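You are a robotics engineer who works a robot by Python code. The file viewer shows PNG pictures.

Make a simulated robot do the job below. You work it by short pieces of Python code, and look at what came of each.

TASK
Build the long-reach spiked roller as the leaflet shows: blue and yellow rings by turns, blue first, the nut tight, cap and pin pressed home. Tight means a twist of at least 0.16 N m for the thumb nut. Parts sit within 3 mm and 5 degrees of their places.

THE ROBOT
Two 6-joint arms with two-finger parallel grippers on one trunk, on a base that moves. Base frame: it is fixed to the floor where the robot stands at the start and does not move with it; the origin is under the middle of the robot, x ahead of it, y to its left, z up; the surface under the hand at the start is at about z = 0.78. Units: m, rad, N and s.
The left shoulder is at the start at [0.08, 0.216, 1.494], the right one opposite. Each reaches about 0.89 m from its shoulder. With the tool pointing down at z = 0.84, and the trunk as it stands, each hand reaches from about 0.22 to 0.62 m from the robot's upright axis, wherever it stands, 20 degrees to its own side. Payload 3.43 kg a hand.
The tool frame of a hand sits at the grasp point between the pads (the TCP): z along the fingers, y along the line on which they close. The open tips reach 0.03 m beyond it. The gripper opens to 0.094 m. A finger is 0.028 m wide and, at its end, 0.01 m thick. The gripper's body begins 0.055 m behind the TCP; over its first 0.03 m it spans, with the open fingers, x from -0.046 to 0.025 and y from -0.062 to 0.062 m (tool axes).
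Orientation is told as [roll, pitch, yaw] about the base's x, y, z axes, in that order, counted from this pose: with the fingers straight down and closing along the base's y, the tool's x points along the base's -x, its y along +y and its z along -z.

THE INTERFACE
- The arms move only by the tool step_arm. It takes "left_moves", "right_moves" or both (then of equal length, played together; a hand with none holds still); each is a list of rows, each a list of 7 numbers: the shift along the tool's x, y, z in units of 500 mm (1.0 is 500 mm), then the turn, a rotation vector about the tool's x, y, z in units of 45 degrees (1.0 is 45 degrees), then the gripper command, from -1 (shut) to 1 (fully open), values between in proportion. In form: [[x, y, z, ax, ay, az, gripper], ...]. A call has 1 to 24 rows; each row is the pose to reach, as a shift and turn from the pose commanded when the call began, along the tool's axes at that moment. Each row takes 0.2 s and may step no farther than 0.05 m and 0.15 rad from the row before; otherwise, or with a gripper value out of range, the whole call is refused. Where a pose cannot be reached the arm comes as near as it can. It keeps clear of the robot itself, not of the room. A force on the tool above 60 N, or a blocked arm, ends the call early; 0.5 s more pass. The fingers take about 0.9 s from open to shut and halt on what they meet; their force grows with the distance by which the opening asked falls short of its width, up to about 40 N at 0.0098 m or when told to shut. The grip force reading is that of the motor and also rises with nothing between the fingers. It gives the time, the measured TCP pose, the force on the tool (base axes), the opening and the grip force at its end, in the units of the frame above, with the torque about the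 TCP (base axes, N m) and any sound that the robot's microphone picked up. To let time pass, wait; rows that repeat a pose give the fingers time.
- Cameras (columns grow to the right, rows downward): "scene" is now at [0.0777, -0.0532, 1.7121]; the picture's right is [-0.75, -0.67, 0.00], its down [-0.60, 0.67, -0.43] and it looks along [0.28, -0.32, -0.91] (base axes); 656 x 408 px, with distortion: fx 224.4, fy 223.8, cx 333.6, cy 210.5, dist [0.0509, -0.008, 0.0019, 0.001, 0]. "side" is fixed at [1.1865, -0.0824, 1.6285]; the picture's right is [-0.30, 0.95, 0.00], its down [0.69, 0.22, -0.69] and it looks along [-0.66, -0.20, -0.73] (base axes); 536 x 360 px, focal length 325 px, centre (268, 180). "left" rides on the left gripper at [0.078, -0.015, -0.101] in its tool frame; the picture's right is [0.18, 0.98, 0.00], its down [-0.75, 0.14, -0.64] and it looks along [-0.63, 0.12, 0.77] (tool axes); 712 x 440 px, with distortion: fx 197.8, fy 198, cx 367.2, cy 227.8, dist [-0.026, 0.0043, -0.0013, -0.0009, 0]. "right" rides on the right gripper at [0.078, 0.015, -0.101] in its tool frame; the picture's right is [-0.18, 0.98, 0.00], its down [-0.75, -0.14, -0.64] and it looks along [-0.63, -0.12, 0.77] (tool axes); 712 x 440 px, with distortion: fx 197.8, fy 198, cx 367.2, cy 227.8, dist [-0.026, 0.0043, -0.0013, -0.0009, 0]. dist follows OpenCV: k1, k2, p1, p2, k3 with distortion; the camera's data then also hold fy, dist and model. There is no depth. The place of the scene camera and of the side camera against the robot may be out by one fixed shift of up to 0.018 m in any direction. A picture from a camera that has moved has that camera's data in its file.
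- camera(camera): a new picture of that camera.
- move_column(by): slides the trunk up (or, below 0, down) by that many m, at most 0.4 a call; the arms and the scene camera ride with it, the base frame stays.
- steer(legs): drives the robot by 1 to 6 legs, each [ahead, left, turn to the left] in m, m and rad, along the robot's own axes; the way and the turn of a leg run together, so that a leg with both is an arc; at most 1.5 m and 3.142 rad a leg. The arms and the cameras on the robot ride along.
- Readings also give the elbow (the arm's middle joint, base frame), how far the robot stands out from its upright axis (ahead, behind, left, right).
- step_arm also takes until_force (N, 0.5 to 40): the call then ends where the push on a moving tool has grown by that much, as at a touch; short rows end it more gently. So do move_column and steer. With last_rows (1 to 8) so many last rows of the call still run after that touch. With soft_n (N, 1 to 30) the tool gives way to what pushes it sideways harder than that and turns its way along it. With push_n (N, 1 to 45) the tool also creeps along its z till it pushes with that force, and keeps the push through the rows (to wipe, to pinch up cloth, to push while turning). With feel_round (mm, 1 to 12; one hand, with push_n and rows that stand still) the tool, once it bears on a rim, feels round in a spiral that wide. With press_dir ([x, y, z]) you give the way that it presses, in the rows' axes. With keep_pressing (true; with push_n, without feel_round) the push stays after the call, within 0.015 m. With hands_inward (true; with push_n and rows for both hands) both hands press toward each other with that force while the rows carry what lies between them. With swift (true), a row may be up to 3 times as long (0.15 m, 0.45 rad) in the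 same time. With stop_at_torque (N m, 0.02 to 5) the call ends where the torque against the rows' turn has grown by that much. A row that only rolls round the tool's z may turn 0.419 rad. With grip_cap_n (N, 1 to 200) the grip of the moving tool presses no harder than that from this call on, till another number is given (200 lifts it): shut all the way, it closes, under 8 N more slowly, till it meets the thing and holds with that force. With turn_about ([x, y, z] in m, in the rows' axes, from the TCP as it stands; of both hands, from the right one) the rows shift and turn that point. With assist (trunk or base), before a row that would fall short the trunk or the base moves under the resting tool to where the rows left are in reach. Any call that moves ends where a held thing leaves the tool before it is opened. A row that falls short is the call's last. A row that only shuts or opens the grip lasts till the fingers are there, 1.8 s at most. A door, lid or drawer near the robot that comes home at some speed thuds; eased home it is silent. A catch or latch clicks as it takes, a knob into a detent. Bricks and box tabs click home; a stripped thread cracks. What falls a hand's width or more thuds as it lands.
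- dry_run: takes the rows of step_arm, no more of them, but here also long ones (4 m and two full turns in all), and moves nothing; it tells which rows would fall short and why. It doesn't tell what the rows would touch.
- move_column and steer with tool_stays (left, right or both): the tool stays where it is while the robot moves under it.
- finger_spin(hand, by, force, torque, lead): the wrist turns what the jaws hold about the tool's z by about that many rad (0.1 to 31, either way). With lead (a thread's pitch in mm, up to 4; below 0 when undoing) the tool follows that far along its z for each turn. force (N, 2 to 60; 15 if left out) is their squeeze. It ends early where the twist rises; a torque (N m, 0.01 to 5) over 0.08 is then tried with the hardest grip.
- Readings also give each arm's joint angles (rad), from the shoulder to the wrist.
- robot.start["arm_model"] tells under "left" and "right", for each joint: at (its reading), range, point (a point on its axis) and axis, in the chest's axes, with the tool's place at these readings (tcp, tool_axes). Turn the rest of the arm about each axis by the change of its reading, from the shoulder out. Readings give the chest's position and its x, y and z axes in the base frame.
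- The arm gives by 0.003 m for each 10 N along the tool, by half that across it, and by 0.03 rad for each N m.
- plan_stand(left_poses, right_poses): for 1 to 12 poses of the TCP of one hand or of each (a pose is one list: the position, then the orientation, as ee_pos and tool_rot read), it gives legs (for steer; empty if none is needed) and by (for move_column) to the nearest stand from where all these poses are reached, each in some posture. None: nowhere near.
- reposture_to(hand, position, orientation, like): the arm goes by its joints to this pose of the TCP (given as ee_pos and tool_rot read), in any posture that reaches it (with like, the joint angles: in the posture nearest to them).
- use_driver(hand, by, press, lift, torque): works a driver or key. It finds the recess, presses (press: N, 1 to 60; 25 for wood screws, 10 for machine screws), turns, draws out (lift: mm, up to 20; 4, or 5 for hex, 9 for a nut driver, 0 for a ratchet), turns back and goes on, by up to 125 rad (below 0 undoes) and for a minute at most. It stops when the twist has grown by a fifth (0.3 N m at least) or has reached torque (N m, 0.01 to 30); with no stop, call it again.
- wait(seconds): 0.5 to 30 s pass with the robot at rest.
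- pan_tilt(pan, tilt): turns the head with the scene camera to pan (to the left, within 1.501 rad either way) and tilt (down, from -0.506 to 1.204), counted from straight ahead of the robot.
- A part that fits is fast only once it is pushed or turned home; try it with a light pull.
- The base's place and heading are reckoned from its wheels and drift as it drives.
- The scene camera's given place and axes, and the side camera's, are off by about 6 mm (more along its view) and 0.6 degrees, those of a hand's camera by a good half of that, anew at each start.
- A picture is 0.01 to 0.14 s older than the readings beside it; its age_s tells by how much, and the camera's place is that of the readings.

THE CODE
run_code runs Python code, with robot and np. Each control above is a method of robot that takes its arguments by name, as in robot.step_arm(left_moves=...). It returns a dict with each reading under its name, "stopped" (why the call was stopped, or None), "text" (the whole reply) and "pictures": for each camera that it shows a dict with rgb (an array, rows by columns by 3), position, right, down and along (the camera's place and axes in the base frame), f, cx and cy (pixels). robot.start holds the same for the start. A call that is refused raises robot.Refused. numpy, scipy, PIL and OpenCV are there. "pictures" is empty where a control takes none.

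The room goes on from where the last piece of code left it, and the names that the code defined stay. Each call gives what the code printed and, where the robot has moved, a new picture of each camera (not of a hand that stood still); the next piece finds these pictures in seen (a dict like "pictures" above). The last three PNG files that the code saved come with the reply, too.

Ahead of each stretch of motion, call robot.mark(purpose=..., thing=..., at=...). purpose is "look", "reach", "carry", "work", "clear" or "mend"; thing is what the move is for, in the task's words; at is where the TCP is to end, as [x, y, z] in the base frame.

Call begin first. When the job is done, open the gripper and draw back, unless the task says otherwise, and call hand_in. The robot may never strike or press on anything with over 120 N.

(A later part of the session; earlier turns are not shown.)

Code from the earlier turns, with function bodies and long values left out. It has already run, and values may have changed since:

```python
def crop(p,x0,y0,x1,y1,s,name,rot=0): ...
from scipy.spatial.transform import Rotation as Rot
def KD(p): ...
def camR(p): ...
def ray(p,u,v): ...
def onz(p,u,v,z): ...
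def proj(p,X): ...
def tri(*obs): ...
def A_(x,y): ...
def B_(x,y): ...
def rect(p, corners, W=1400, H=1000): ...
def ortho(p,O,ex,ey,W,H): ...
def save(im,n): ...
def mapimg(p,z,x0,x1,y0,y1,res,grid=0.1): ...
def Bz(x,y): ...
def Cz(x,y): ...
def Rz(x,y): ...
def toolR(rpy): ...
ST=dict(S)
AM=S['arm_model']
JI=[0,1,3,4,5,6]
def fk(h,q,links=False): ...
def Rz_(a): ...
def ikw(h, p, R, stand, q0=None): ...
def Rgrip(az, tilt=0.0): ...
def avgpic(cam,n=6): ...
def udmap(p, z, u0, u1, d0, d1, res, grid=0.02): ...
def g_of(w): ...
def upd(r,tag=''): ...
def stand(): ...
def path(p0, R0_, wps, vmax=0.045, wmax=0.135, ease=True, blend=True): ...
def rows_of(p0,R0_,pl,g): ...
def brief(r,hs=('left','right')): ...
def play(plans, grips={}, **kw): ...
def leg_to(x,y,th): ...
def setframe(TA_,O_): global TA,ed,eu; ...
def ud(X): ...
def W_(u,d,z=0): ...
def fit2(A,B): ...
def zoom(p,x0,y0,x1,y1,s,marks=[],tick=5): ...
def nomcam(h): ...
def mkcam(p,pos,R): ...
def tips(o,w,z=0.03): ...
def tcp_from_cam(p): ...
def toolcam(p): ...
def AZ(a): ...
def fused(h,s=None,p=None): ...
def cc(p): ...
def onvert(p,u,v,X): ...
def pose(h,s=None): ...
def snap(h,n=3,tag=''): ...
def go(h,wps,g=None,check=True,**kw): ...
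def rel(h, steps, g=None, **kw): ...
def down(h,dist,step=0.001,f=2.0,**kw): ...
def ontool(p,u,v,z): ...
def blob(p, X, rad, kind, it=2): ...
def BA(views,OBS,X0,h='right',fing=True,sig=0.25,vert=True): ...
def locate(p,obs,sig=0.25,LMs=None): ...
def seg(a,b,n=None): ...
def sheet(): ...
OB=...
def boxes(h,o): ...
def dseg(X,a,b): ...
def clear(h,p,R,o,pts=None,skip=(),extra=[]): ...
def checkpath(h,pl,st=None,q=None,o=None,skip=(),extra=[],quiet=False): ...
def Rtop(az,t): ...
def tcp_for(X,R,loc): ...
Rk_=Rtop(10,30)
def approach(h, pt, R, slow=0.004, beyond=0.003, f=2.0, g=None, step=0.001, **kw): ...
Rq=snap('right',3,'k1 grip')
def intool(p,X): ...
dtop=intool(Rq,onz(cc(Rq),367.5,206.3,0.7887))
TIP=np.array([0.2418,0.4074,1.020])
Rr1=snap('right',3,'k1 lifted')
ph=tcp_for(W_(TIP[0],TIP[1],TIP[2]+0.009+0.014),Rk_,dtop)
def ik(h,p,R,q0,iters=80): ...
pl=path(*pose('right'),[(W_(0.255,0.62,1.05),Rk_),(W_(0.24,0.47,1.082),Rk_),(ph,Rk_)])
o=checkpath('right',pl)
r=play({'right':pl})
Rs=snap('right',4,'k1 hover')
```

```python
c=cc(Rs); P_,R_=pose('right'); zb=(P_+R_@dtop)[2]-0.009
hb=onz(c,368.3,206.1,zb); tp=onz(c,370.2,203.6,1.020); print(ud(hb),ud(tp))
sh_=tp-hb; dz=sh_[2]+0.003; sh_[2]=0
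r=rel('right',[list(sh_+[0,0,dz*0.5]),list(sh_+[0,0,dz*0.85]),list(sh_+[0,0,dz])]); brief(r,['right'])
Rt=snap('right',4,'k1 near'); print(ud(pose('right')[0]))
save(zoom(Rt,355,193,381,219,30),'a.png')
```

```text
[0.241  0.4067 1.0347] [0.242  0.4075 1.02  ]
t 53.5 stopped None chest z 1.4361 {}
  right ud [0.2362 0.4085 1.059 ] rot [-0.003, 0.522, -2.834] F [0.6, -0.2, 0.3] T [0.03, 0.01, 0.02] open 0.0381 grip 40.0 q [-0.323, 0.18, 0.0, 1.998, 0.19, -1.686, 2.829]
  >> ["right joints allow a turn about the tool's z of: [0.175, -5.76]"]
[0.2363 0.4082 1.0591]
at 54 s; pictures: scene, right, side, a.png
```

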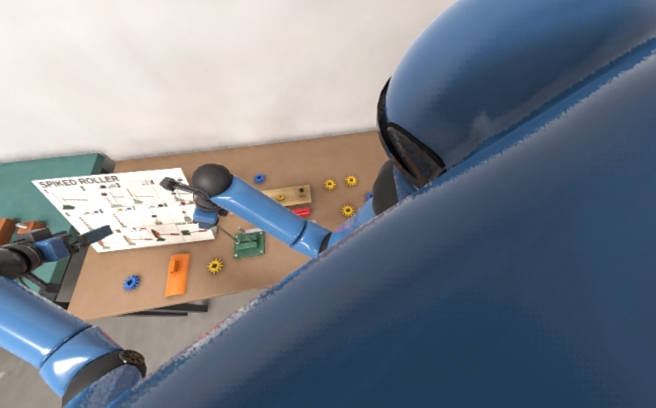

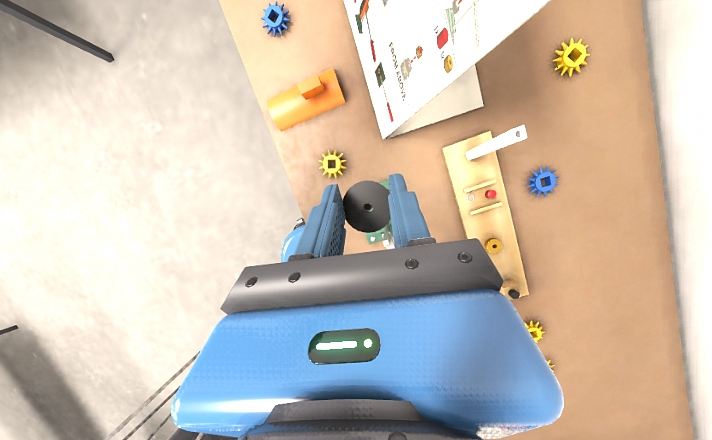

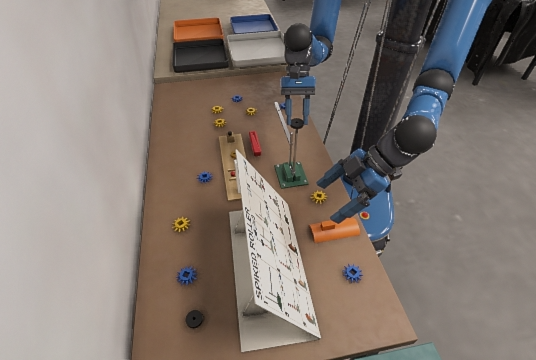

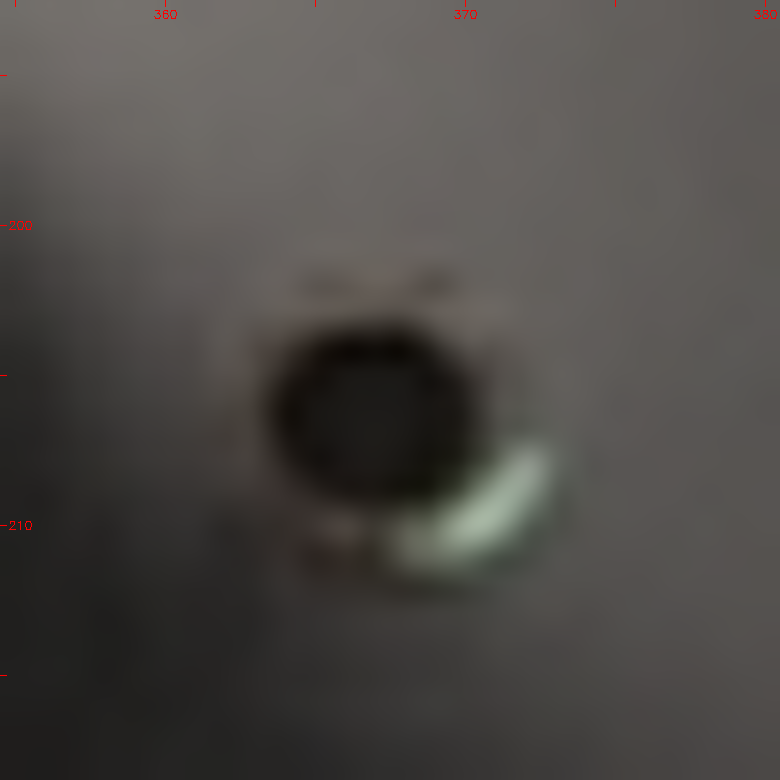

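```python
c=cc(Rt); P_,R_=pose('right'); zb=(P_+R_@dtop)[2]-0.009
hb=onz(c,368.3,206.1,zb); tp=onz(c,366.9,206.3,1.020); print(ud(hb),ud(tp))
sh_=(tp-hb)*0.8; sh_[2]=0
r=rel('right',[list(sh_)]+[list(sh_+[0,0,-0.001*(i+1)]) for i in range(7)]+[list(sh_+[0,0,-0.007-0.002*(i+1)]) for i in range(5)],until_force=5,soft_n=1.5); brief(r,['right'])
Ru=snap('right',4,'k1 in'); print(ud(pose('right')[0]))
save(zoom(Ru,335,170,400,245,12),'a.png')
```

```text
[0.2415 0.4088 1.0232] [0.2416 0.4072 1.02  ]
t 56.6 stopped None chest z 1.4361 {}
  right ud [0.2346 0.4058 1.0426] rot [-0.003, 0.522, -2.834] F [-0.1, 0.2, 0.6] T [0.01, 0.0, 0.02] open 0.0381 grip 39.9 q [-0.325, 0.155, 0.0, 1.97, 0.19, -1.635, 2.82]
  >> ["right joints allow a turn about the tool's z of: [0.175, -5.76]"]
[0.2352 0.4058 1.0421]
at 57 s; pictures: scene, right, side, a.png
```

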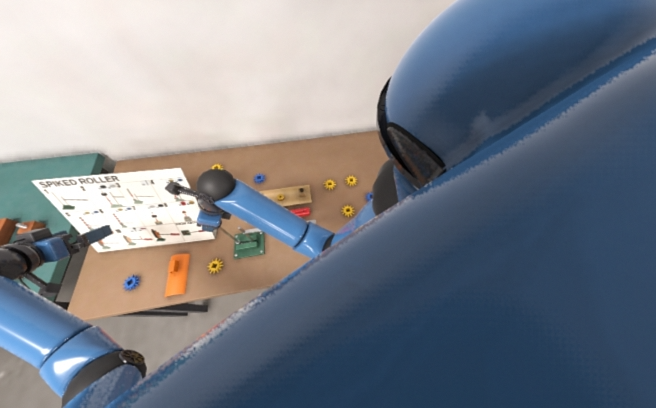

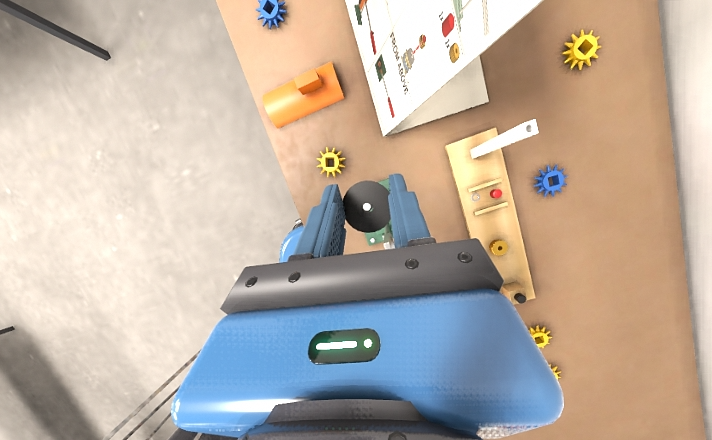

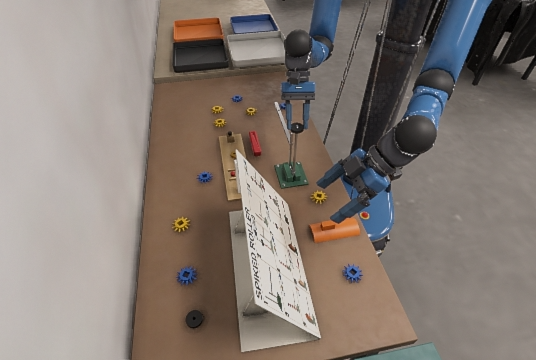

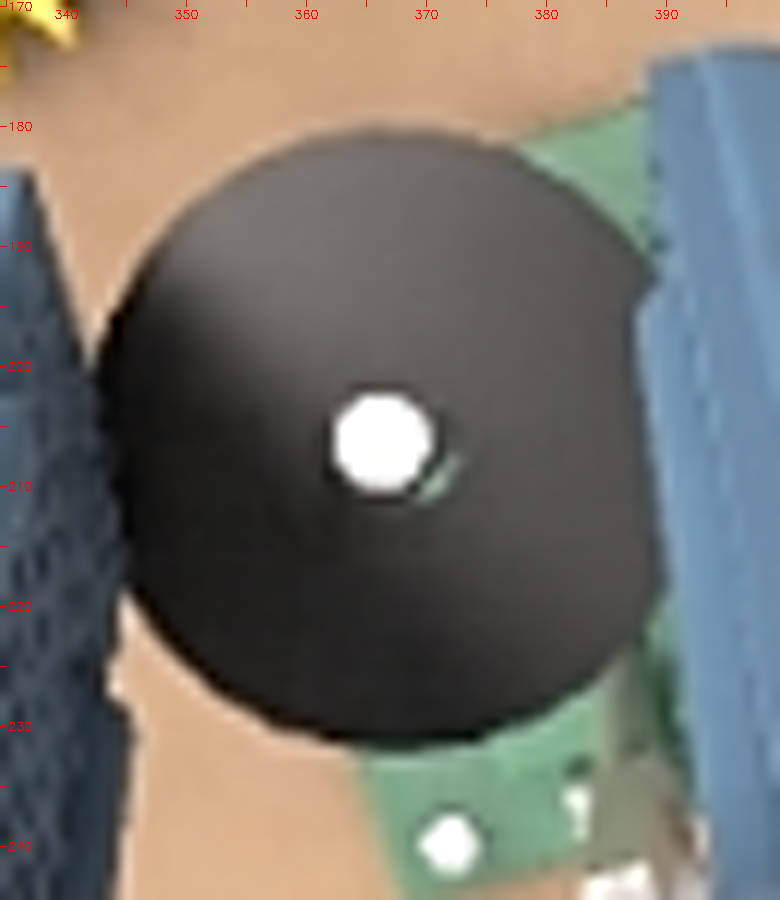

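```python
p,R=pose('right'); checkpath('right',[(p-[0,0,z],R) for z in (0.05,0.1,0.11)])
r=rel('right',[[0,0,-0.005*(i+1)] for i in range(22)],until_force=8,soft_n=1.5); brief(r,['right'])
Rv=snap('right',3,'k1 low'); print(ud(pose('right')[0]))
if pose('right')[0][2]<0.96:
    robot.mark(purpose='clear',thing='black end disc',at=list(W_(0.235,0.406,1.07)))
    r=rel('right',[[0,0,0]],g=g_of(0.052)); brief(r,['right'])
    Rw=snap('right',3,'k1 released')
    save(np.hstack([zoom(Rv,325,160,425,260,7),zoom(Rw,325,160,425,260,7)]),'a.png')
```

```text
right rows 3 err 0.0000 dq 0.15 margin [1.54 1.22 0.69 2.67 0.52 0.21] end q [-0.32  0.07  0.    1.72  0.2  -1.3   2.76] 
   near: {'axle': (0.009, 'body'), 'post': (0.01, 'block'), 'bar': (0.028, 'finger')}
t 61.4 stopped None chest z 1.4352 {}
  right ud [0.2364 0.4063 0.9326] rot [-0.003, 0.522, -2.834] F [-1.3, 0.7, 0.1] T [0.01, 0.02, 0.0] open 0.0381 grip 38.7 q [-0.325, 0.077, 0.0, 1.712, 0.195, -1.304, 2.756]
  >> ["right joints allow a turn about the tool's z of: [0.175, -5.76]"]
[0.2361 0.4066 0.9322]
t 62.2 stopped None chest z 1.4352 {}
  right ud [0.2366 0.4066 0.9322] rot [-0.003, 0.52, -2.834] F [-0.6, -0.1, 0.1] T [0.04, -0.02, 0.0] open 0.0518 grip 0.3 q [-0.325, 0.077, 0.0, 1.71, 0.195, -1.304, 2.756]
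  >> ["right joints allow a turn about the tool's z of: [0.175, -5.76]"]
at 62 s; pictures: scene, right, side, a.png
```

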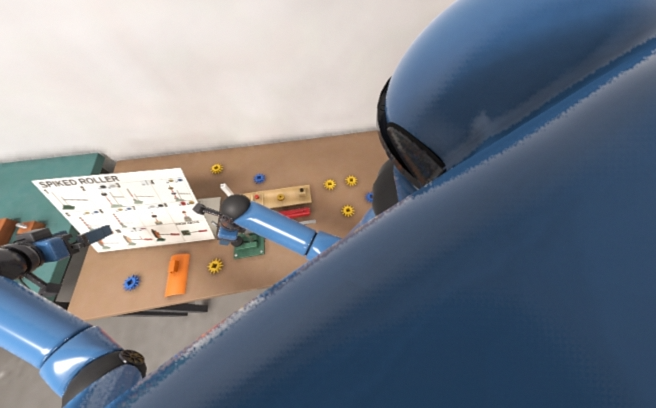

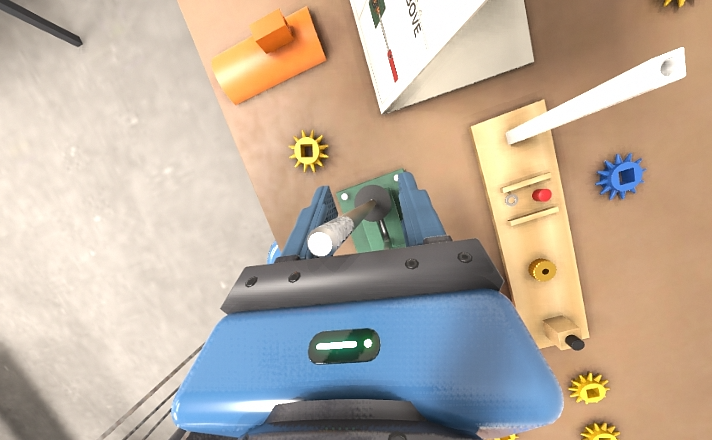

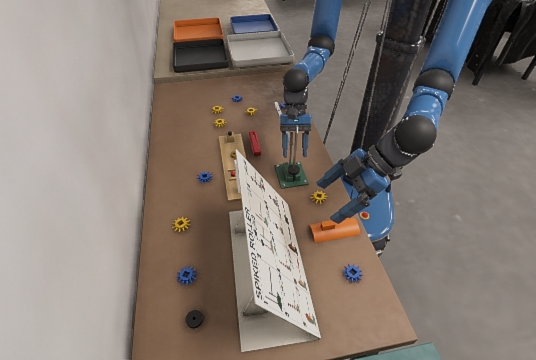

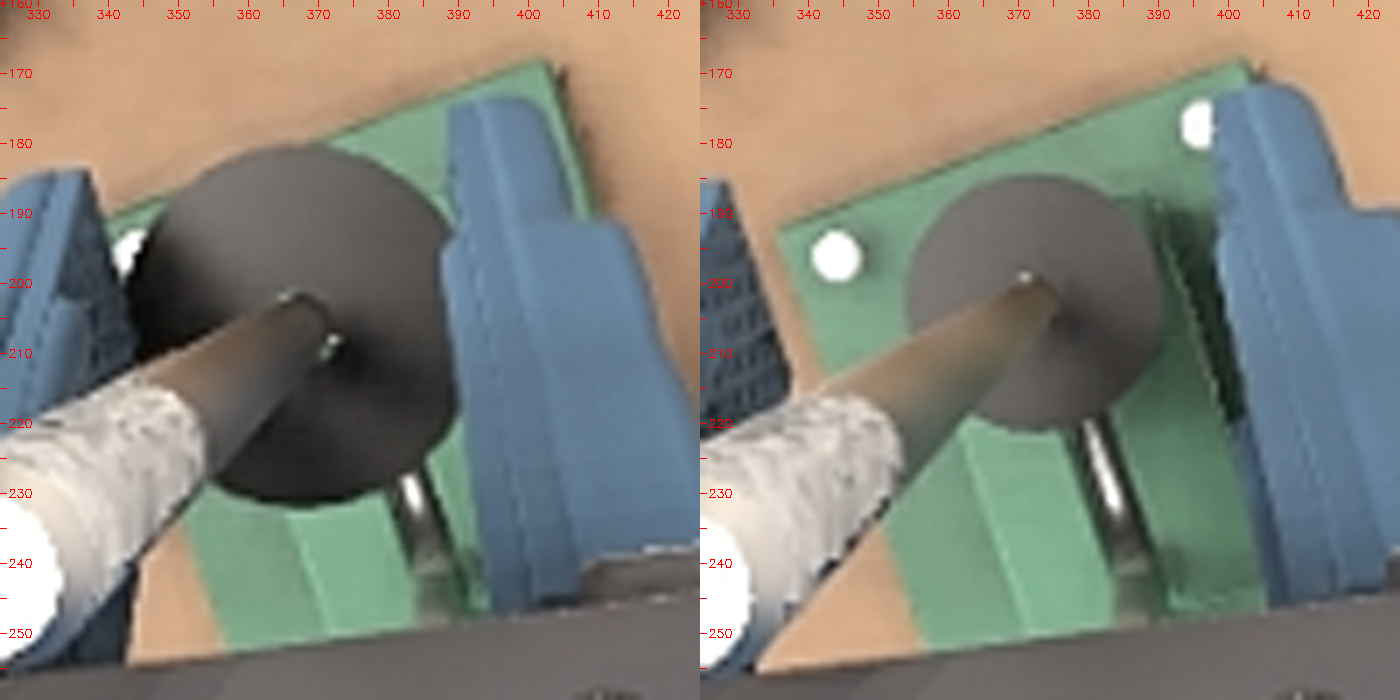

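```python
Rt_=Rtop(0,30)
TUBE=np.array([0.2635,0.597])
pt=tcp_for(W_(TUBE[0]-0.004,TUBE[1],0.904),Rt_,[-0.0134,0,0.03])
robot.mark(purpose='reach',thing='square tube',at=list(pt))
p,R=pose('right'); u0=ud(p)
pl=path(p,R,[(W_(u0[0]-0.006,u0[1],0.98),R),(W_(u0[0]-0.022,u0[1]+0.005,1.035),R),(W_(0.215,0.46,1.045),Rt_),(W_(0.25,0.575,1.01),Rt_),(pt+[0,0,0.045],Rt_)])
o=checkpath('right',pl); checkpath('right',[(pt,Rt_)],q=o[-1][0])
assert max(x[1] for x in o)<0.003
r=play({'right':pl}); brief(r,['right'])
Rx=snap('right',4,'tube hover'); print(ud(pose('right')[0]),ud(pt))
save(udmap(cc(Rx),0.9275,0.235,0.295,0.57,0.625,0.00007,0.005),'a.png')
```

```text
right rows 9 err 0.0000 dq 0.19 margin [1.54 1.23 0.56 2.46 0.32 0.22] end q [-0.01  0.53  0.    1.22  0.4  -1.4   2.27] 
   near: {'axle': (0.003, 'tip'), 'post': (0.025, 'finger'), 'bar': (0.042, 'finger'), 'tube': (0.024, 'tip')}
right rows 1 err 0.0000 dq 0.14 margin [1.86 1.64 1.04 2.45 0.74 0.79] end q [-0.01  0.53  0.    1.07  0.41 -1.27  2.21] 
   near: {'leaflet': (0.041, 'cam'), 'tube': (0.015, 'tip')}
t 64.5 stopped None chest z 1.4352 {}
  right ud [0.2537 0.5941 0.9805] rot [0.004, 0.527, -2.657] F [-0.2, 0.3, -0.8] T [0.01, -0.02, -0.03] open 0.0518 grip 0.0 q [-0.007, 0.515, 0.0, 1.232, 0.396, -1.4, 2.271]
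  >> ["right joints allow a turn about the tool's z of: [0.698, -5.236]"]
[0.2537 0.5945 0.9807] [0.2561 0.597  0.9367]
at 64 s; pictures: scene, right, side, a.png
```

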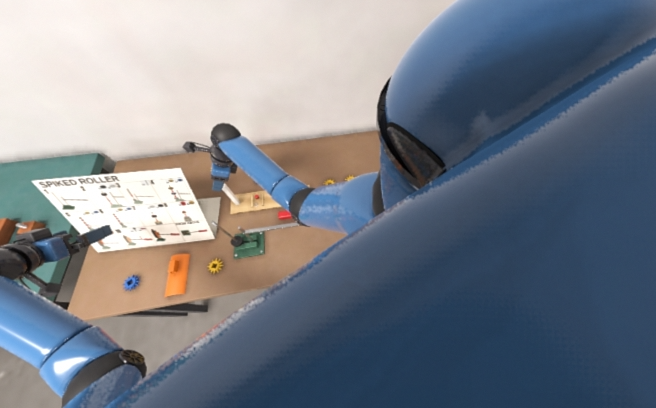

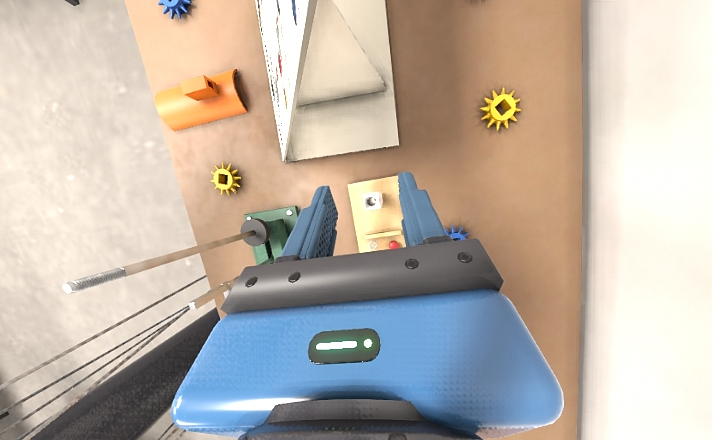

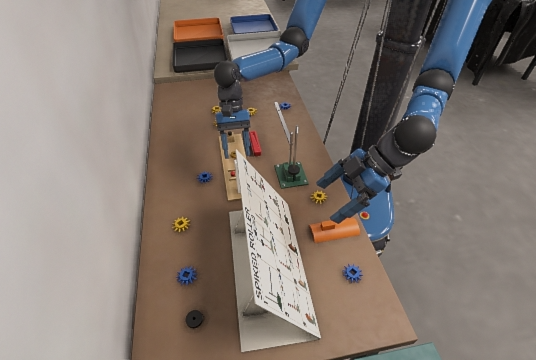

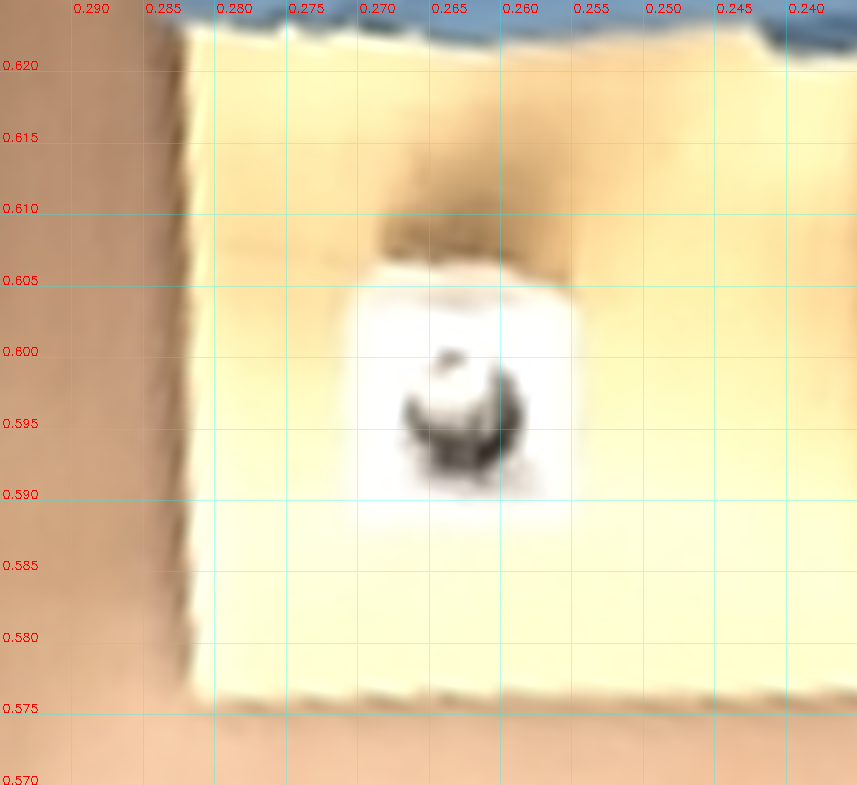

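```python
TUBE=np.array([0.2627,0.5962]); pt=tcp_for(W_(TUBE[0]-0.004,TUBE[1],0.904),Rt_,[-0.0134,0,0.03])
r=go('right',[(pt,Rt_)],vmax=0.014); brief(r,['right'])
Ry=snap('right',3,'tube around'); print(ud(pose('right')[0]),ud(pt))
save(udmap(cc(Ry),0.9275,0.235,0.295,0.57,0.625,0.00007,0.005),'a.png')
if np.linalg.norm(pose('right')[0]-pt)<0.003 and np.linalg.norm(r['right_wrist_force'])<2:
    r=rel('right',[[0,0,0]],g=-1); brief(r,['right'])
    Rz1=snap('right',4,'tube grip'); print(ud(pose('right')[0]))
    save(zoom(Rz1,340,175,395,230,18),'b.png')
```

```text
right rows 5 err 0.0000 dq 0.04 margin [1.86 1.64 1.04 2.45 0.62 0.74] end q [-0.01  0.53  0.    1.08  0.41 -1.27  2.22] 
   near: {'leaflet': (0.041, 'cam'), 'tube': (0.013, 'tip')}
t 66.0 stopped None chest z 1.4352 {}
  right ud [0.2577 0.5975 0.9375] rot [0.003, 0.527, -2.657] F [0.4, 1.0, -0.2] T [0.0, 0.0, 0.01] open 0.0518 grip 0.0 q [-0.01, 0.531, 0.0, 1.073, 0.41, -1.269, 2.217]
  >> ["right joints allow a turn about the tool's z of: [0.698, -5.236]"]
[0.2578 0.5969 0.9377] [0.2553 0.5962 0.9367]
t 66.9 stopped None chest z 1.4352 {}
  right ud [0.2579 0.5981 0.9377] rot [0.003, 0.527, -2.657] F [-0.2, -0.3, 2.1] T [0.04, 0.02, 0.01] open 0.0153 grip 40.2 q [-0.01, 0.534, 0.0, 1.068, 0.41, -1.267, 2.215]
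  >> ["right joints allow a turn about the tool's z of: [0.698, -5.236]"]
[0.258  0.598  0.9374]
at 67 s; pictures: scene, right, side, a.png, b.png
```

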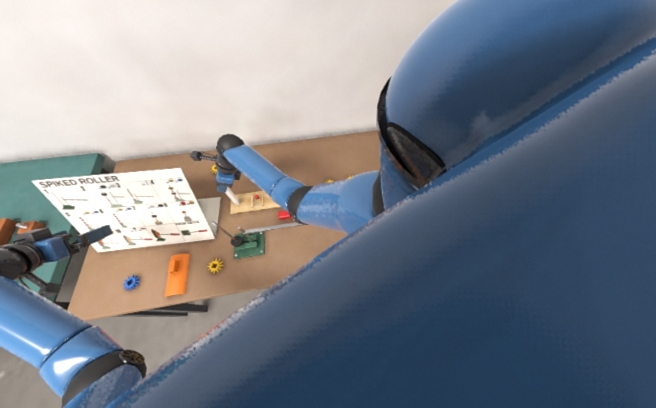

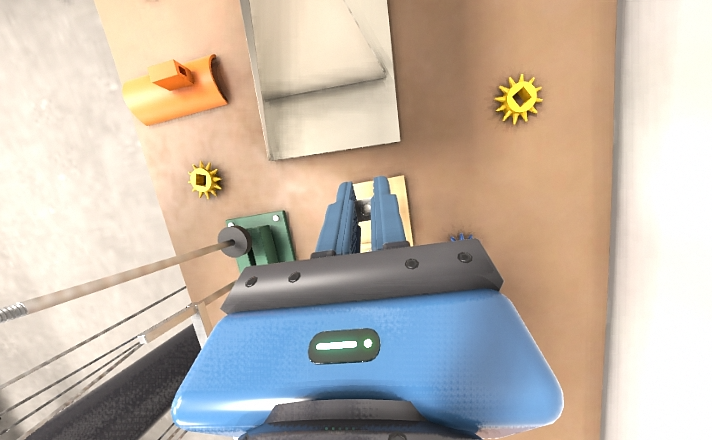

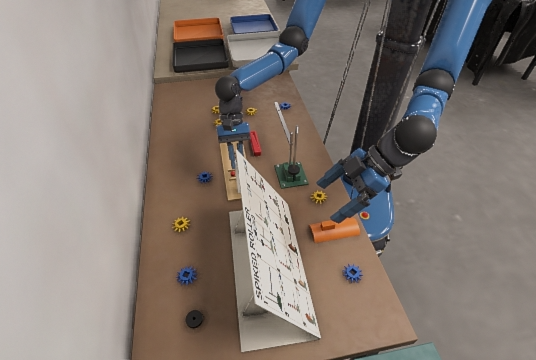

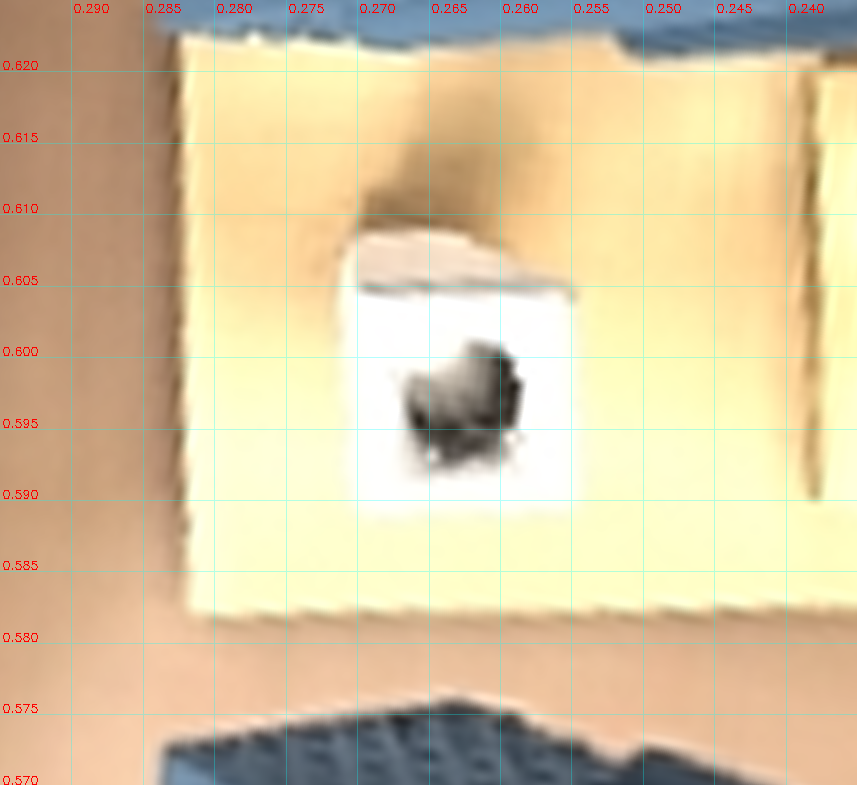

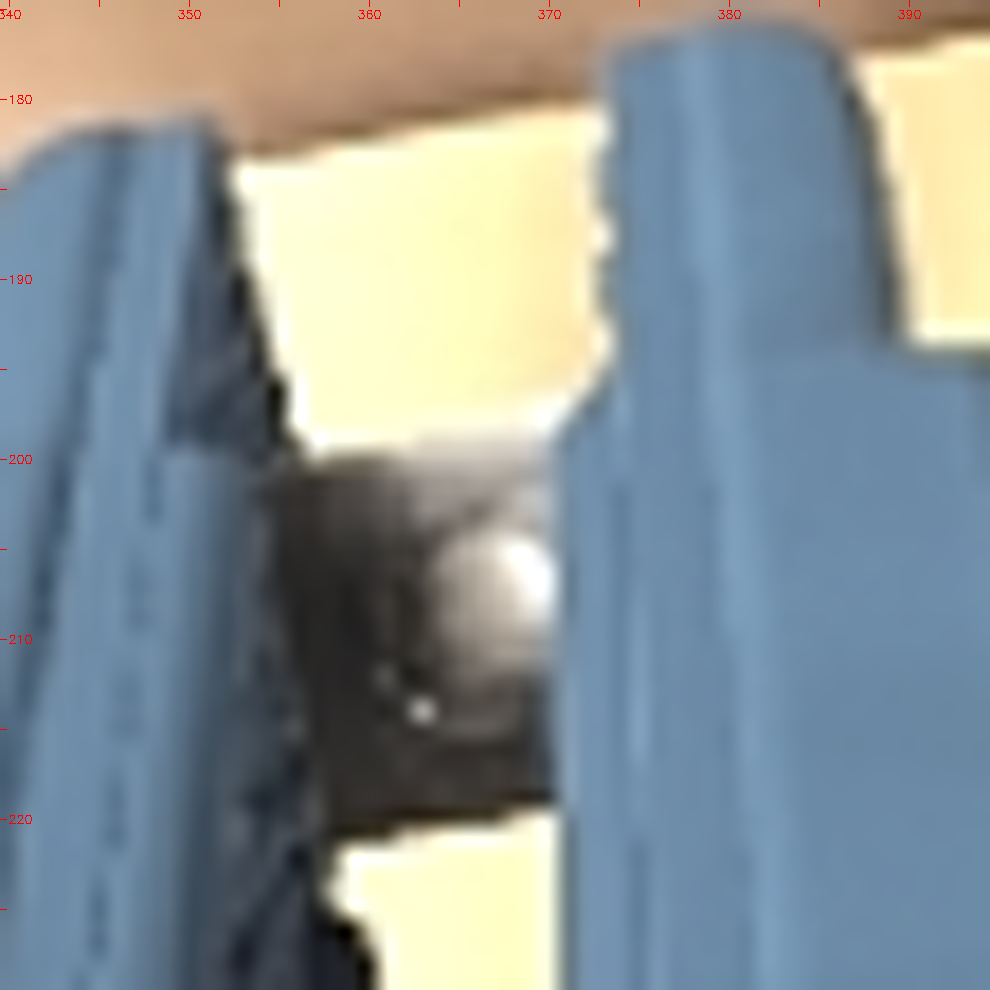

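```python
P_,R_=pose('right')
ttop=R_.T@(W_(0.2628,ud(P_)[1],0.9275)-P_); tbot=R_.T@(W_(0.2628,0.5968,0.7878)-P_); print(ttop,tbot)
ph=tcp_for(W_(TIP[0],TIP[1],TIP[2]+0.014),Rt_,tbot); print(ud(ph))
del OB['tube']; OB['peg']=(seg([0.2628,0.597,0.79],[0.2628,0.597,0.90]),0.004)
st=stand(); st[3]=1.508; checkpath('right',[(ph,Rt_)],st)
robot.mark(purpose='carry',thing='square tube',at=list(tcp_for(W_(TIP[0],TIP[1],0.84),Rt_,tbot)))
r=upd(robot.move_column(by=0.073)); brief(r,['right'])
r=rel('right',[[0,0,0.008*(i+1)] for i in range(6)],soft_n=1.5); brief(r,['right'])
Ra2=snap('right',4,'tube lifted'); Lb=snap('left',4,'tube lifted')
save(np.hstack([zoom(Ra2,335,170,400,245,10),zoom(Lb,150,0,258,125,6)]),'a.png')
```

```text
[-0.0009 -0.      0.011 ] [-0.0711 -0.0014  0.1318]
[0.2374 0.4088 1.1837]
right rows 1 err 0.0000 dq 0.98 margin [1.58 1.43 0.52 2.57 0.14 0.3 ] end q [-0.28  0.28  0.    2.05  0.3  -1.87  2.7 ] 
   near: {}
t 68.3 stopped None chest z 1.5083 {}
  right ud [0.2593 0.5965 1.0113] rot [0.003, 0.523, -2.66] F [-0.4, -0.5, 0.2] T [-0.01, 0.03, 0.0] open 0.0153 grip 39.7 q [-0.01, 0.532, 0.0, 1.07, 0.41, -1.269, 2.217]
t 70.0 stopped None chest z 1.5084 {}
  right ud [0.2593 0.5978 1.0584] rot [0.005, 0.523, -2.658] F [-0.6, -0.3, -1.0] T [-0.01, 0.01, 0.01] open 0.0153 grip 39.8 q [-0.01, 0.532, 0.0, 1.222, 0.396, -1.407, 2.278]
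  >> ["right joints allow a turn about the tool's z of: [0.698, -5.236]"]
at 70 s; pictures: scene, right, left, side, a.png
```

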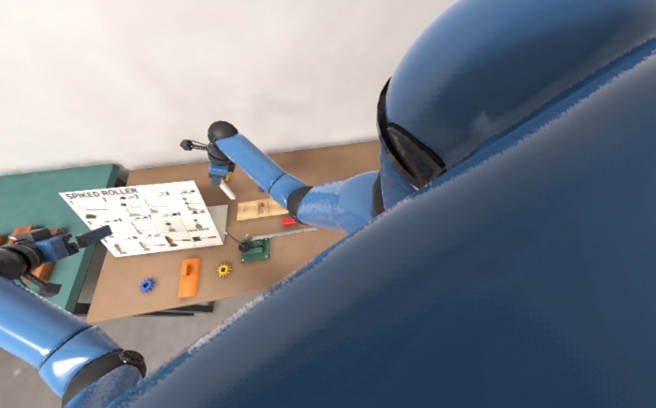

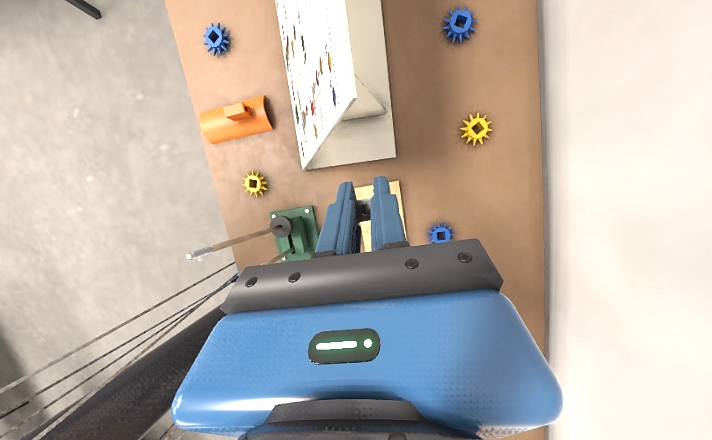

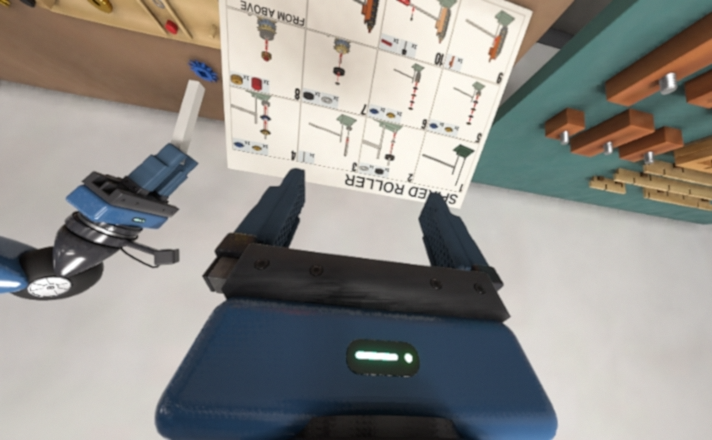

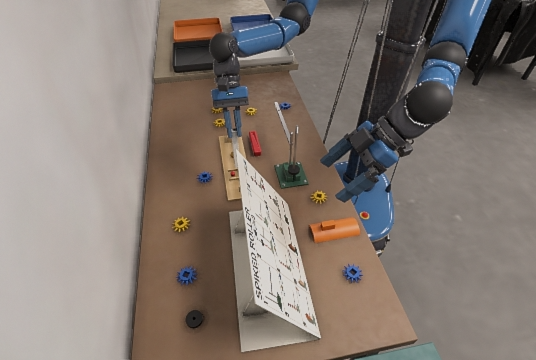

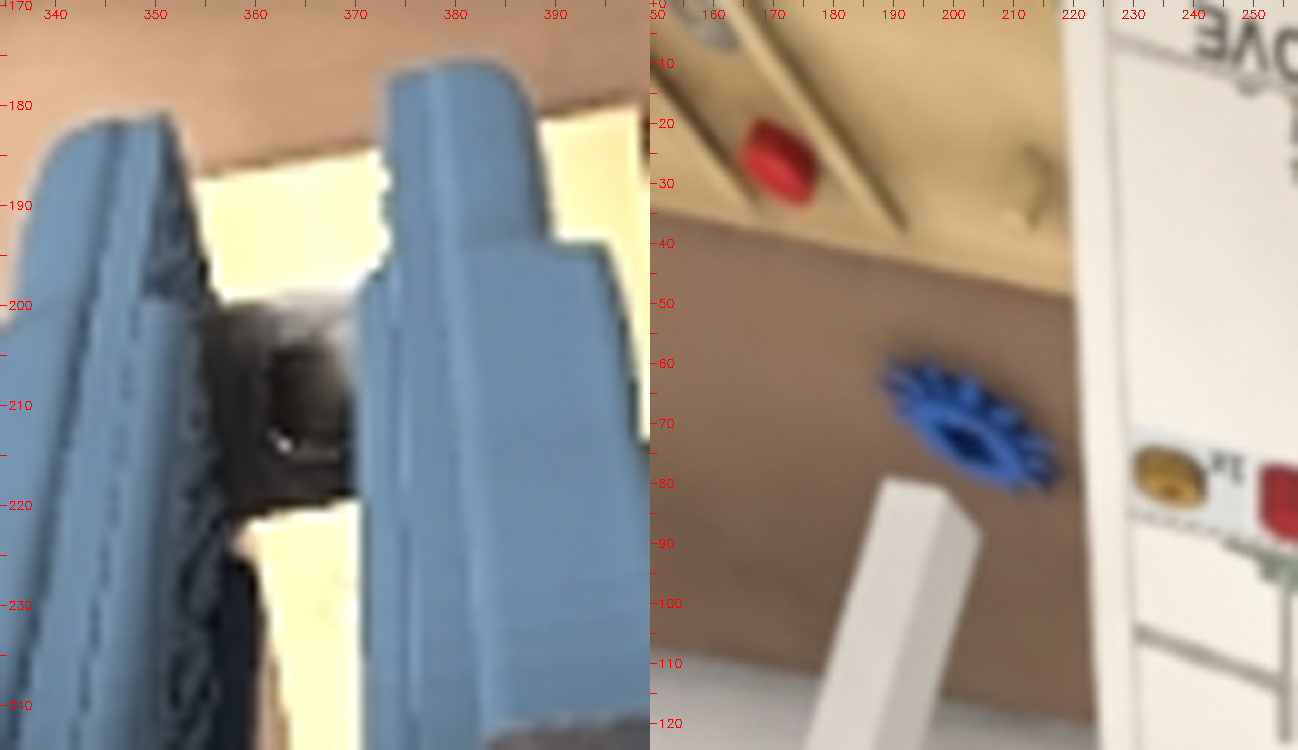

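```python
OB['peg']=(seg([0.2628,0.597,0.79],[0.2628,0.597,0.815]),0.004)
tbot[1]=0.0
ph=tcp_for(W_(TIP[0],TIP[1],TIP[2]+0.014),Rt_,tbot)
def run(h,wps,g=None,mincl=0.012,skip=(),o=None,**kw):
    pk={k:kw.pop(k) for k in ('vmax','wmax','ease','blend') if k in kw}
    pl=path(*pose(h),wps,**pk)
    fine=path(*pose(h),wps,**{**pk,'vmax':0.012,'wmax':0.06,'ease':False})
    st=stand(); q=np.array(ST[h+'_joint angles']); cl={}; em=0; oo=ST[h+'_opening'] if o is None else o; Q=[]
    for p,R in fine:
        q,e,pts=ikw(h,p,R,st,q); em=max(em,e); Q.append(q)
        for k,v in clear(h,p,R,oo,pts,skip).items(): cl[k]=min(cl.get(k,(9,'')),v)
    rg=np.array(AM[h]['range'])[JI]; Q=np.array(Q)[:,JI]
    print(h,'rows',len(pl),'err %.4f'%em,'margin',np.minimum(Q-rg[:,0],rg[:,1]-Q).min(0).round(2),'end q',q.round(2),{k:(round(float(v[0]),3),v[1]) for k,v in cl.items() if v[0]<0.04})
    assert em<0.002 and min(v[0] for v in cl.values())>=mincl,'path not ok'
    if kw.pop('dry',False): return pl
    if callable(g): g=g(len(pl))
    return play({h:pl},{} if g is None else {h:g},**kw)
r=run('right',[(W_(0.252,0.55,1.15),Rt_),(W_(0.242,0.46,1.192),Rt_),(ph+[0,0,0.004],Rt_),(ph,Rt_)],vmax=0.04); brief(r,['right'])
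Rb2=snap('right',4,'tube hover'); P_,R_=pose('right'); print(ud(P_),ud(P_+R_@tbot))
s2=avgpic('scene',8); d2=avgpic('side',8)
save(np.hstack([zoom(d2,275,85,320,185,10),zoom(s2,180,180,280,280,10)]),'a.png'); save(zoom(Rb2,335,165,415,245,12),'b.png')
```

```text
right rows 8 err 0.0000 margin [1.58 1.43 0.52 2.47 0.12 0.3 ] end q [-0.28  0.28  0.    2.05  0.3  -1.87  2.7 ] {}
t 72.0 stopped None chest z 1.5084 {}
  right ud [0.2366 0.4068 1.1857] rot [0.002, 0.525, -2.66] F [0.9, 0.1, -0.4] T [-0.01, 0.03, 0.02] open 0.0153 grip 40.1 q [-0.286, 0.279, 0.0, 2.054, 0.295, -1.871, 2.704]
  >> ["right joints allow a turn about the tool's z of: [0.175, -5.585]"]
[0.2366 0.407  1.1857] [0.2411 0.407  1.036 ]
at 72 s; pictures: scene, right, side, a.png, b.png
```

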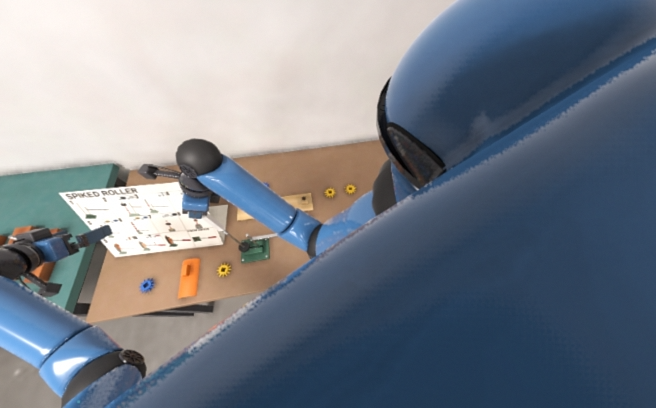

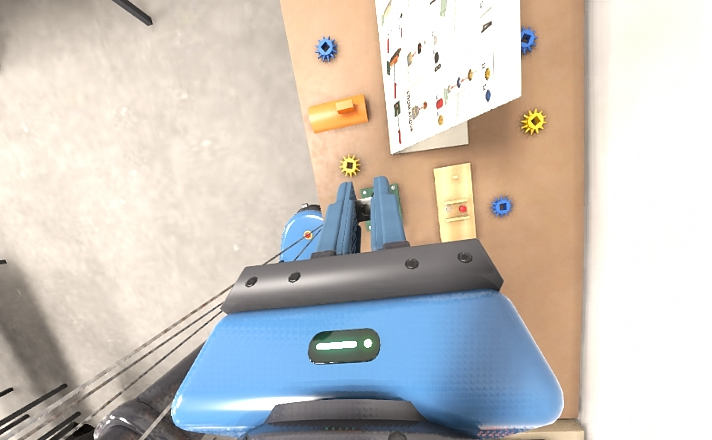

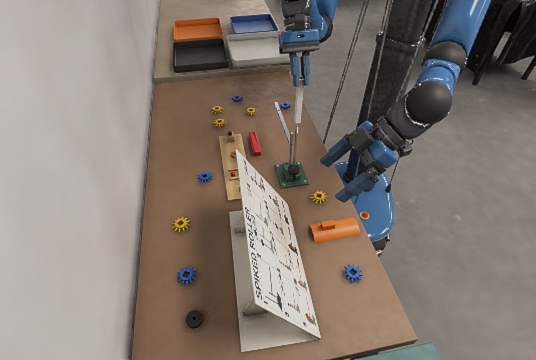

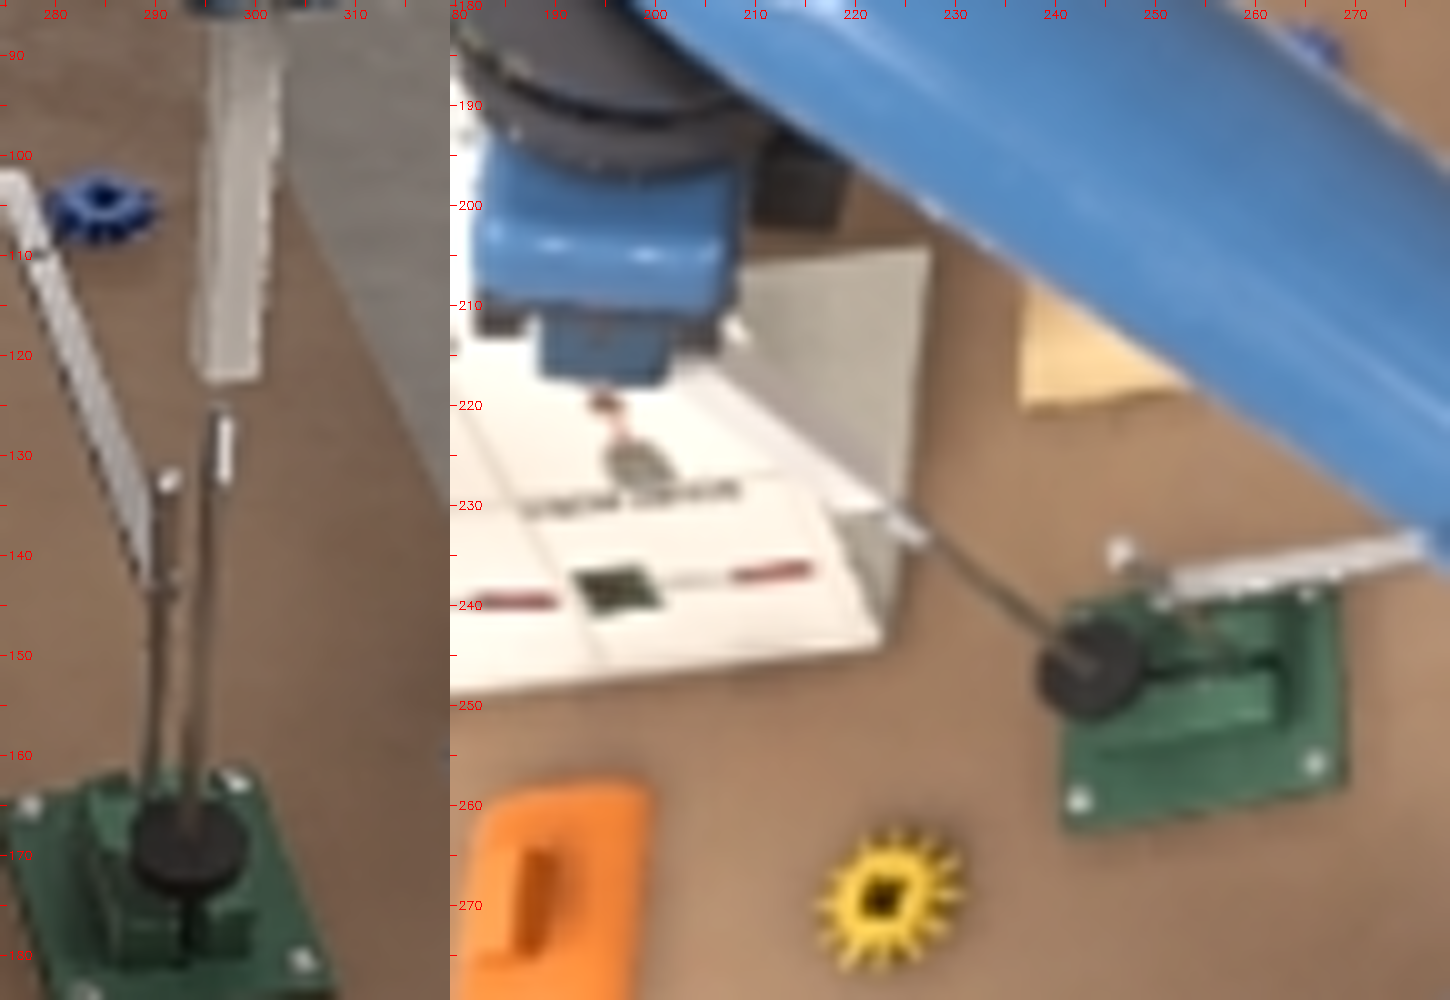

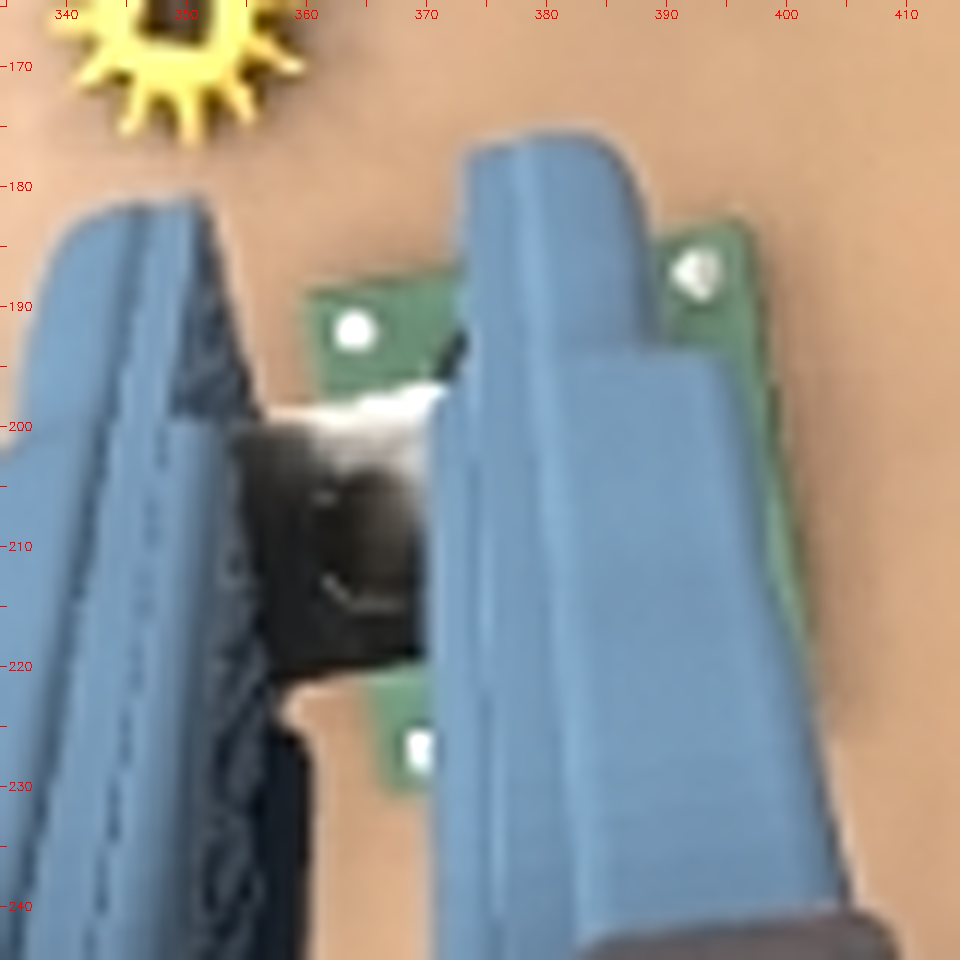

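```python
zs=[0.005,0.009,0.011]+[0.011+0.001*(i+1) for i in range(8)]+[0.019+0.002*(i+1) for i in range(5)]
r=rel('right',[[0,0,-z] for z in zs],until_force=4,soft_n=1.5); brief(r,['right'])
Rc2=snap('right',3,'tube probe'); P_,R_=pose('right'); print(ud(P_),ud(P_+R_@tbot))
d2=avgpic('side',6); save(zoom(d2,275,85,320,185,10),'a.png')
```

```text
t 75.9 stopped None chest z 1.5084 {}
  right ud [0.238  0.4085 1.1554] rot [-0.002, 0.523, -2.661] F [2.0, 1.2, 0.5] T [0.08, -0.09, -0.01] open 0.0153 grip 40.4 q [-0.284, 0.236, 0.0, 2.009, 0.291, -1.791, 2.677]
  >> ["right joints allow a turn about the tool's z of: [0.175, -5.585]"]
[0.2376 0.4081 1.1563] [0.2417 0.4078 1.0067]
at 76 s; pictures: scene, right, side, a.png
```

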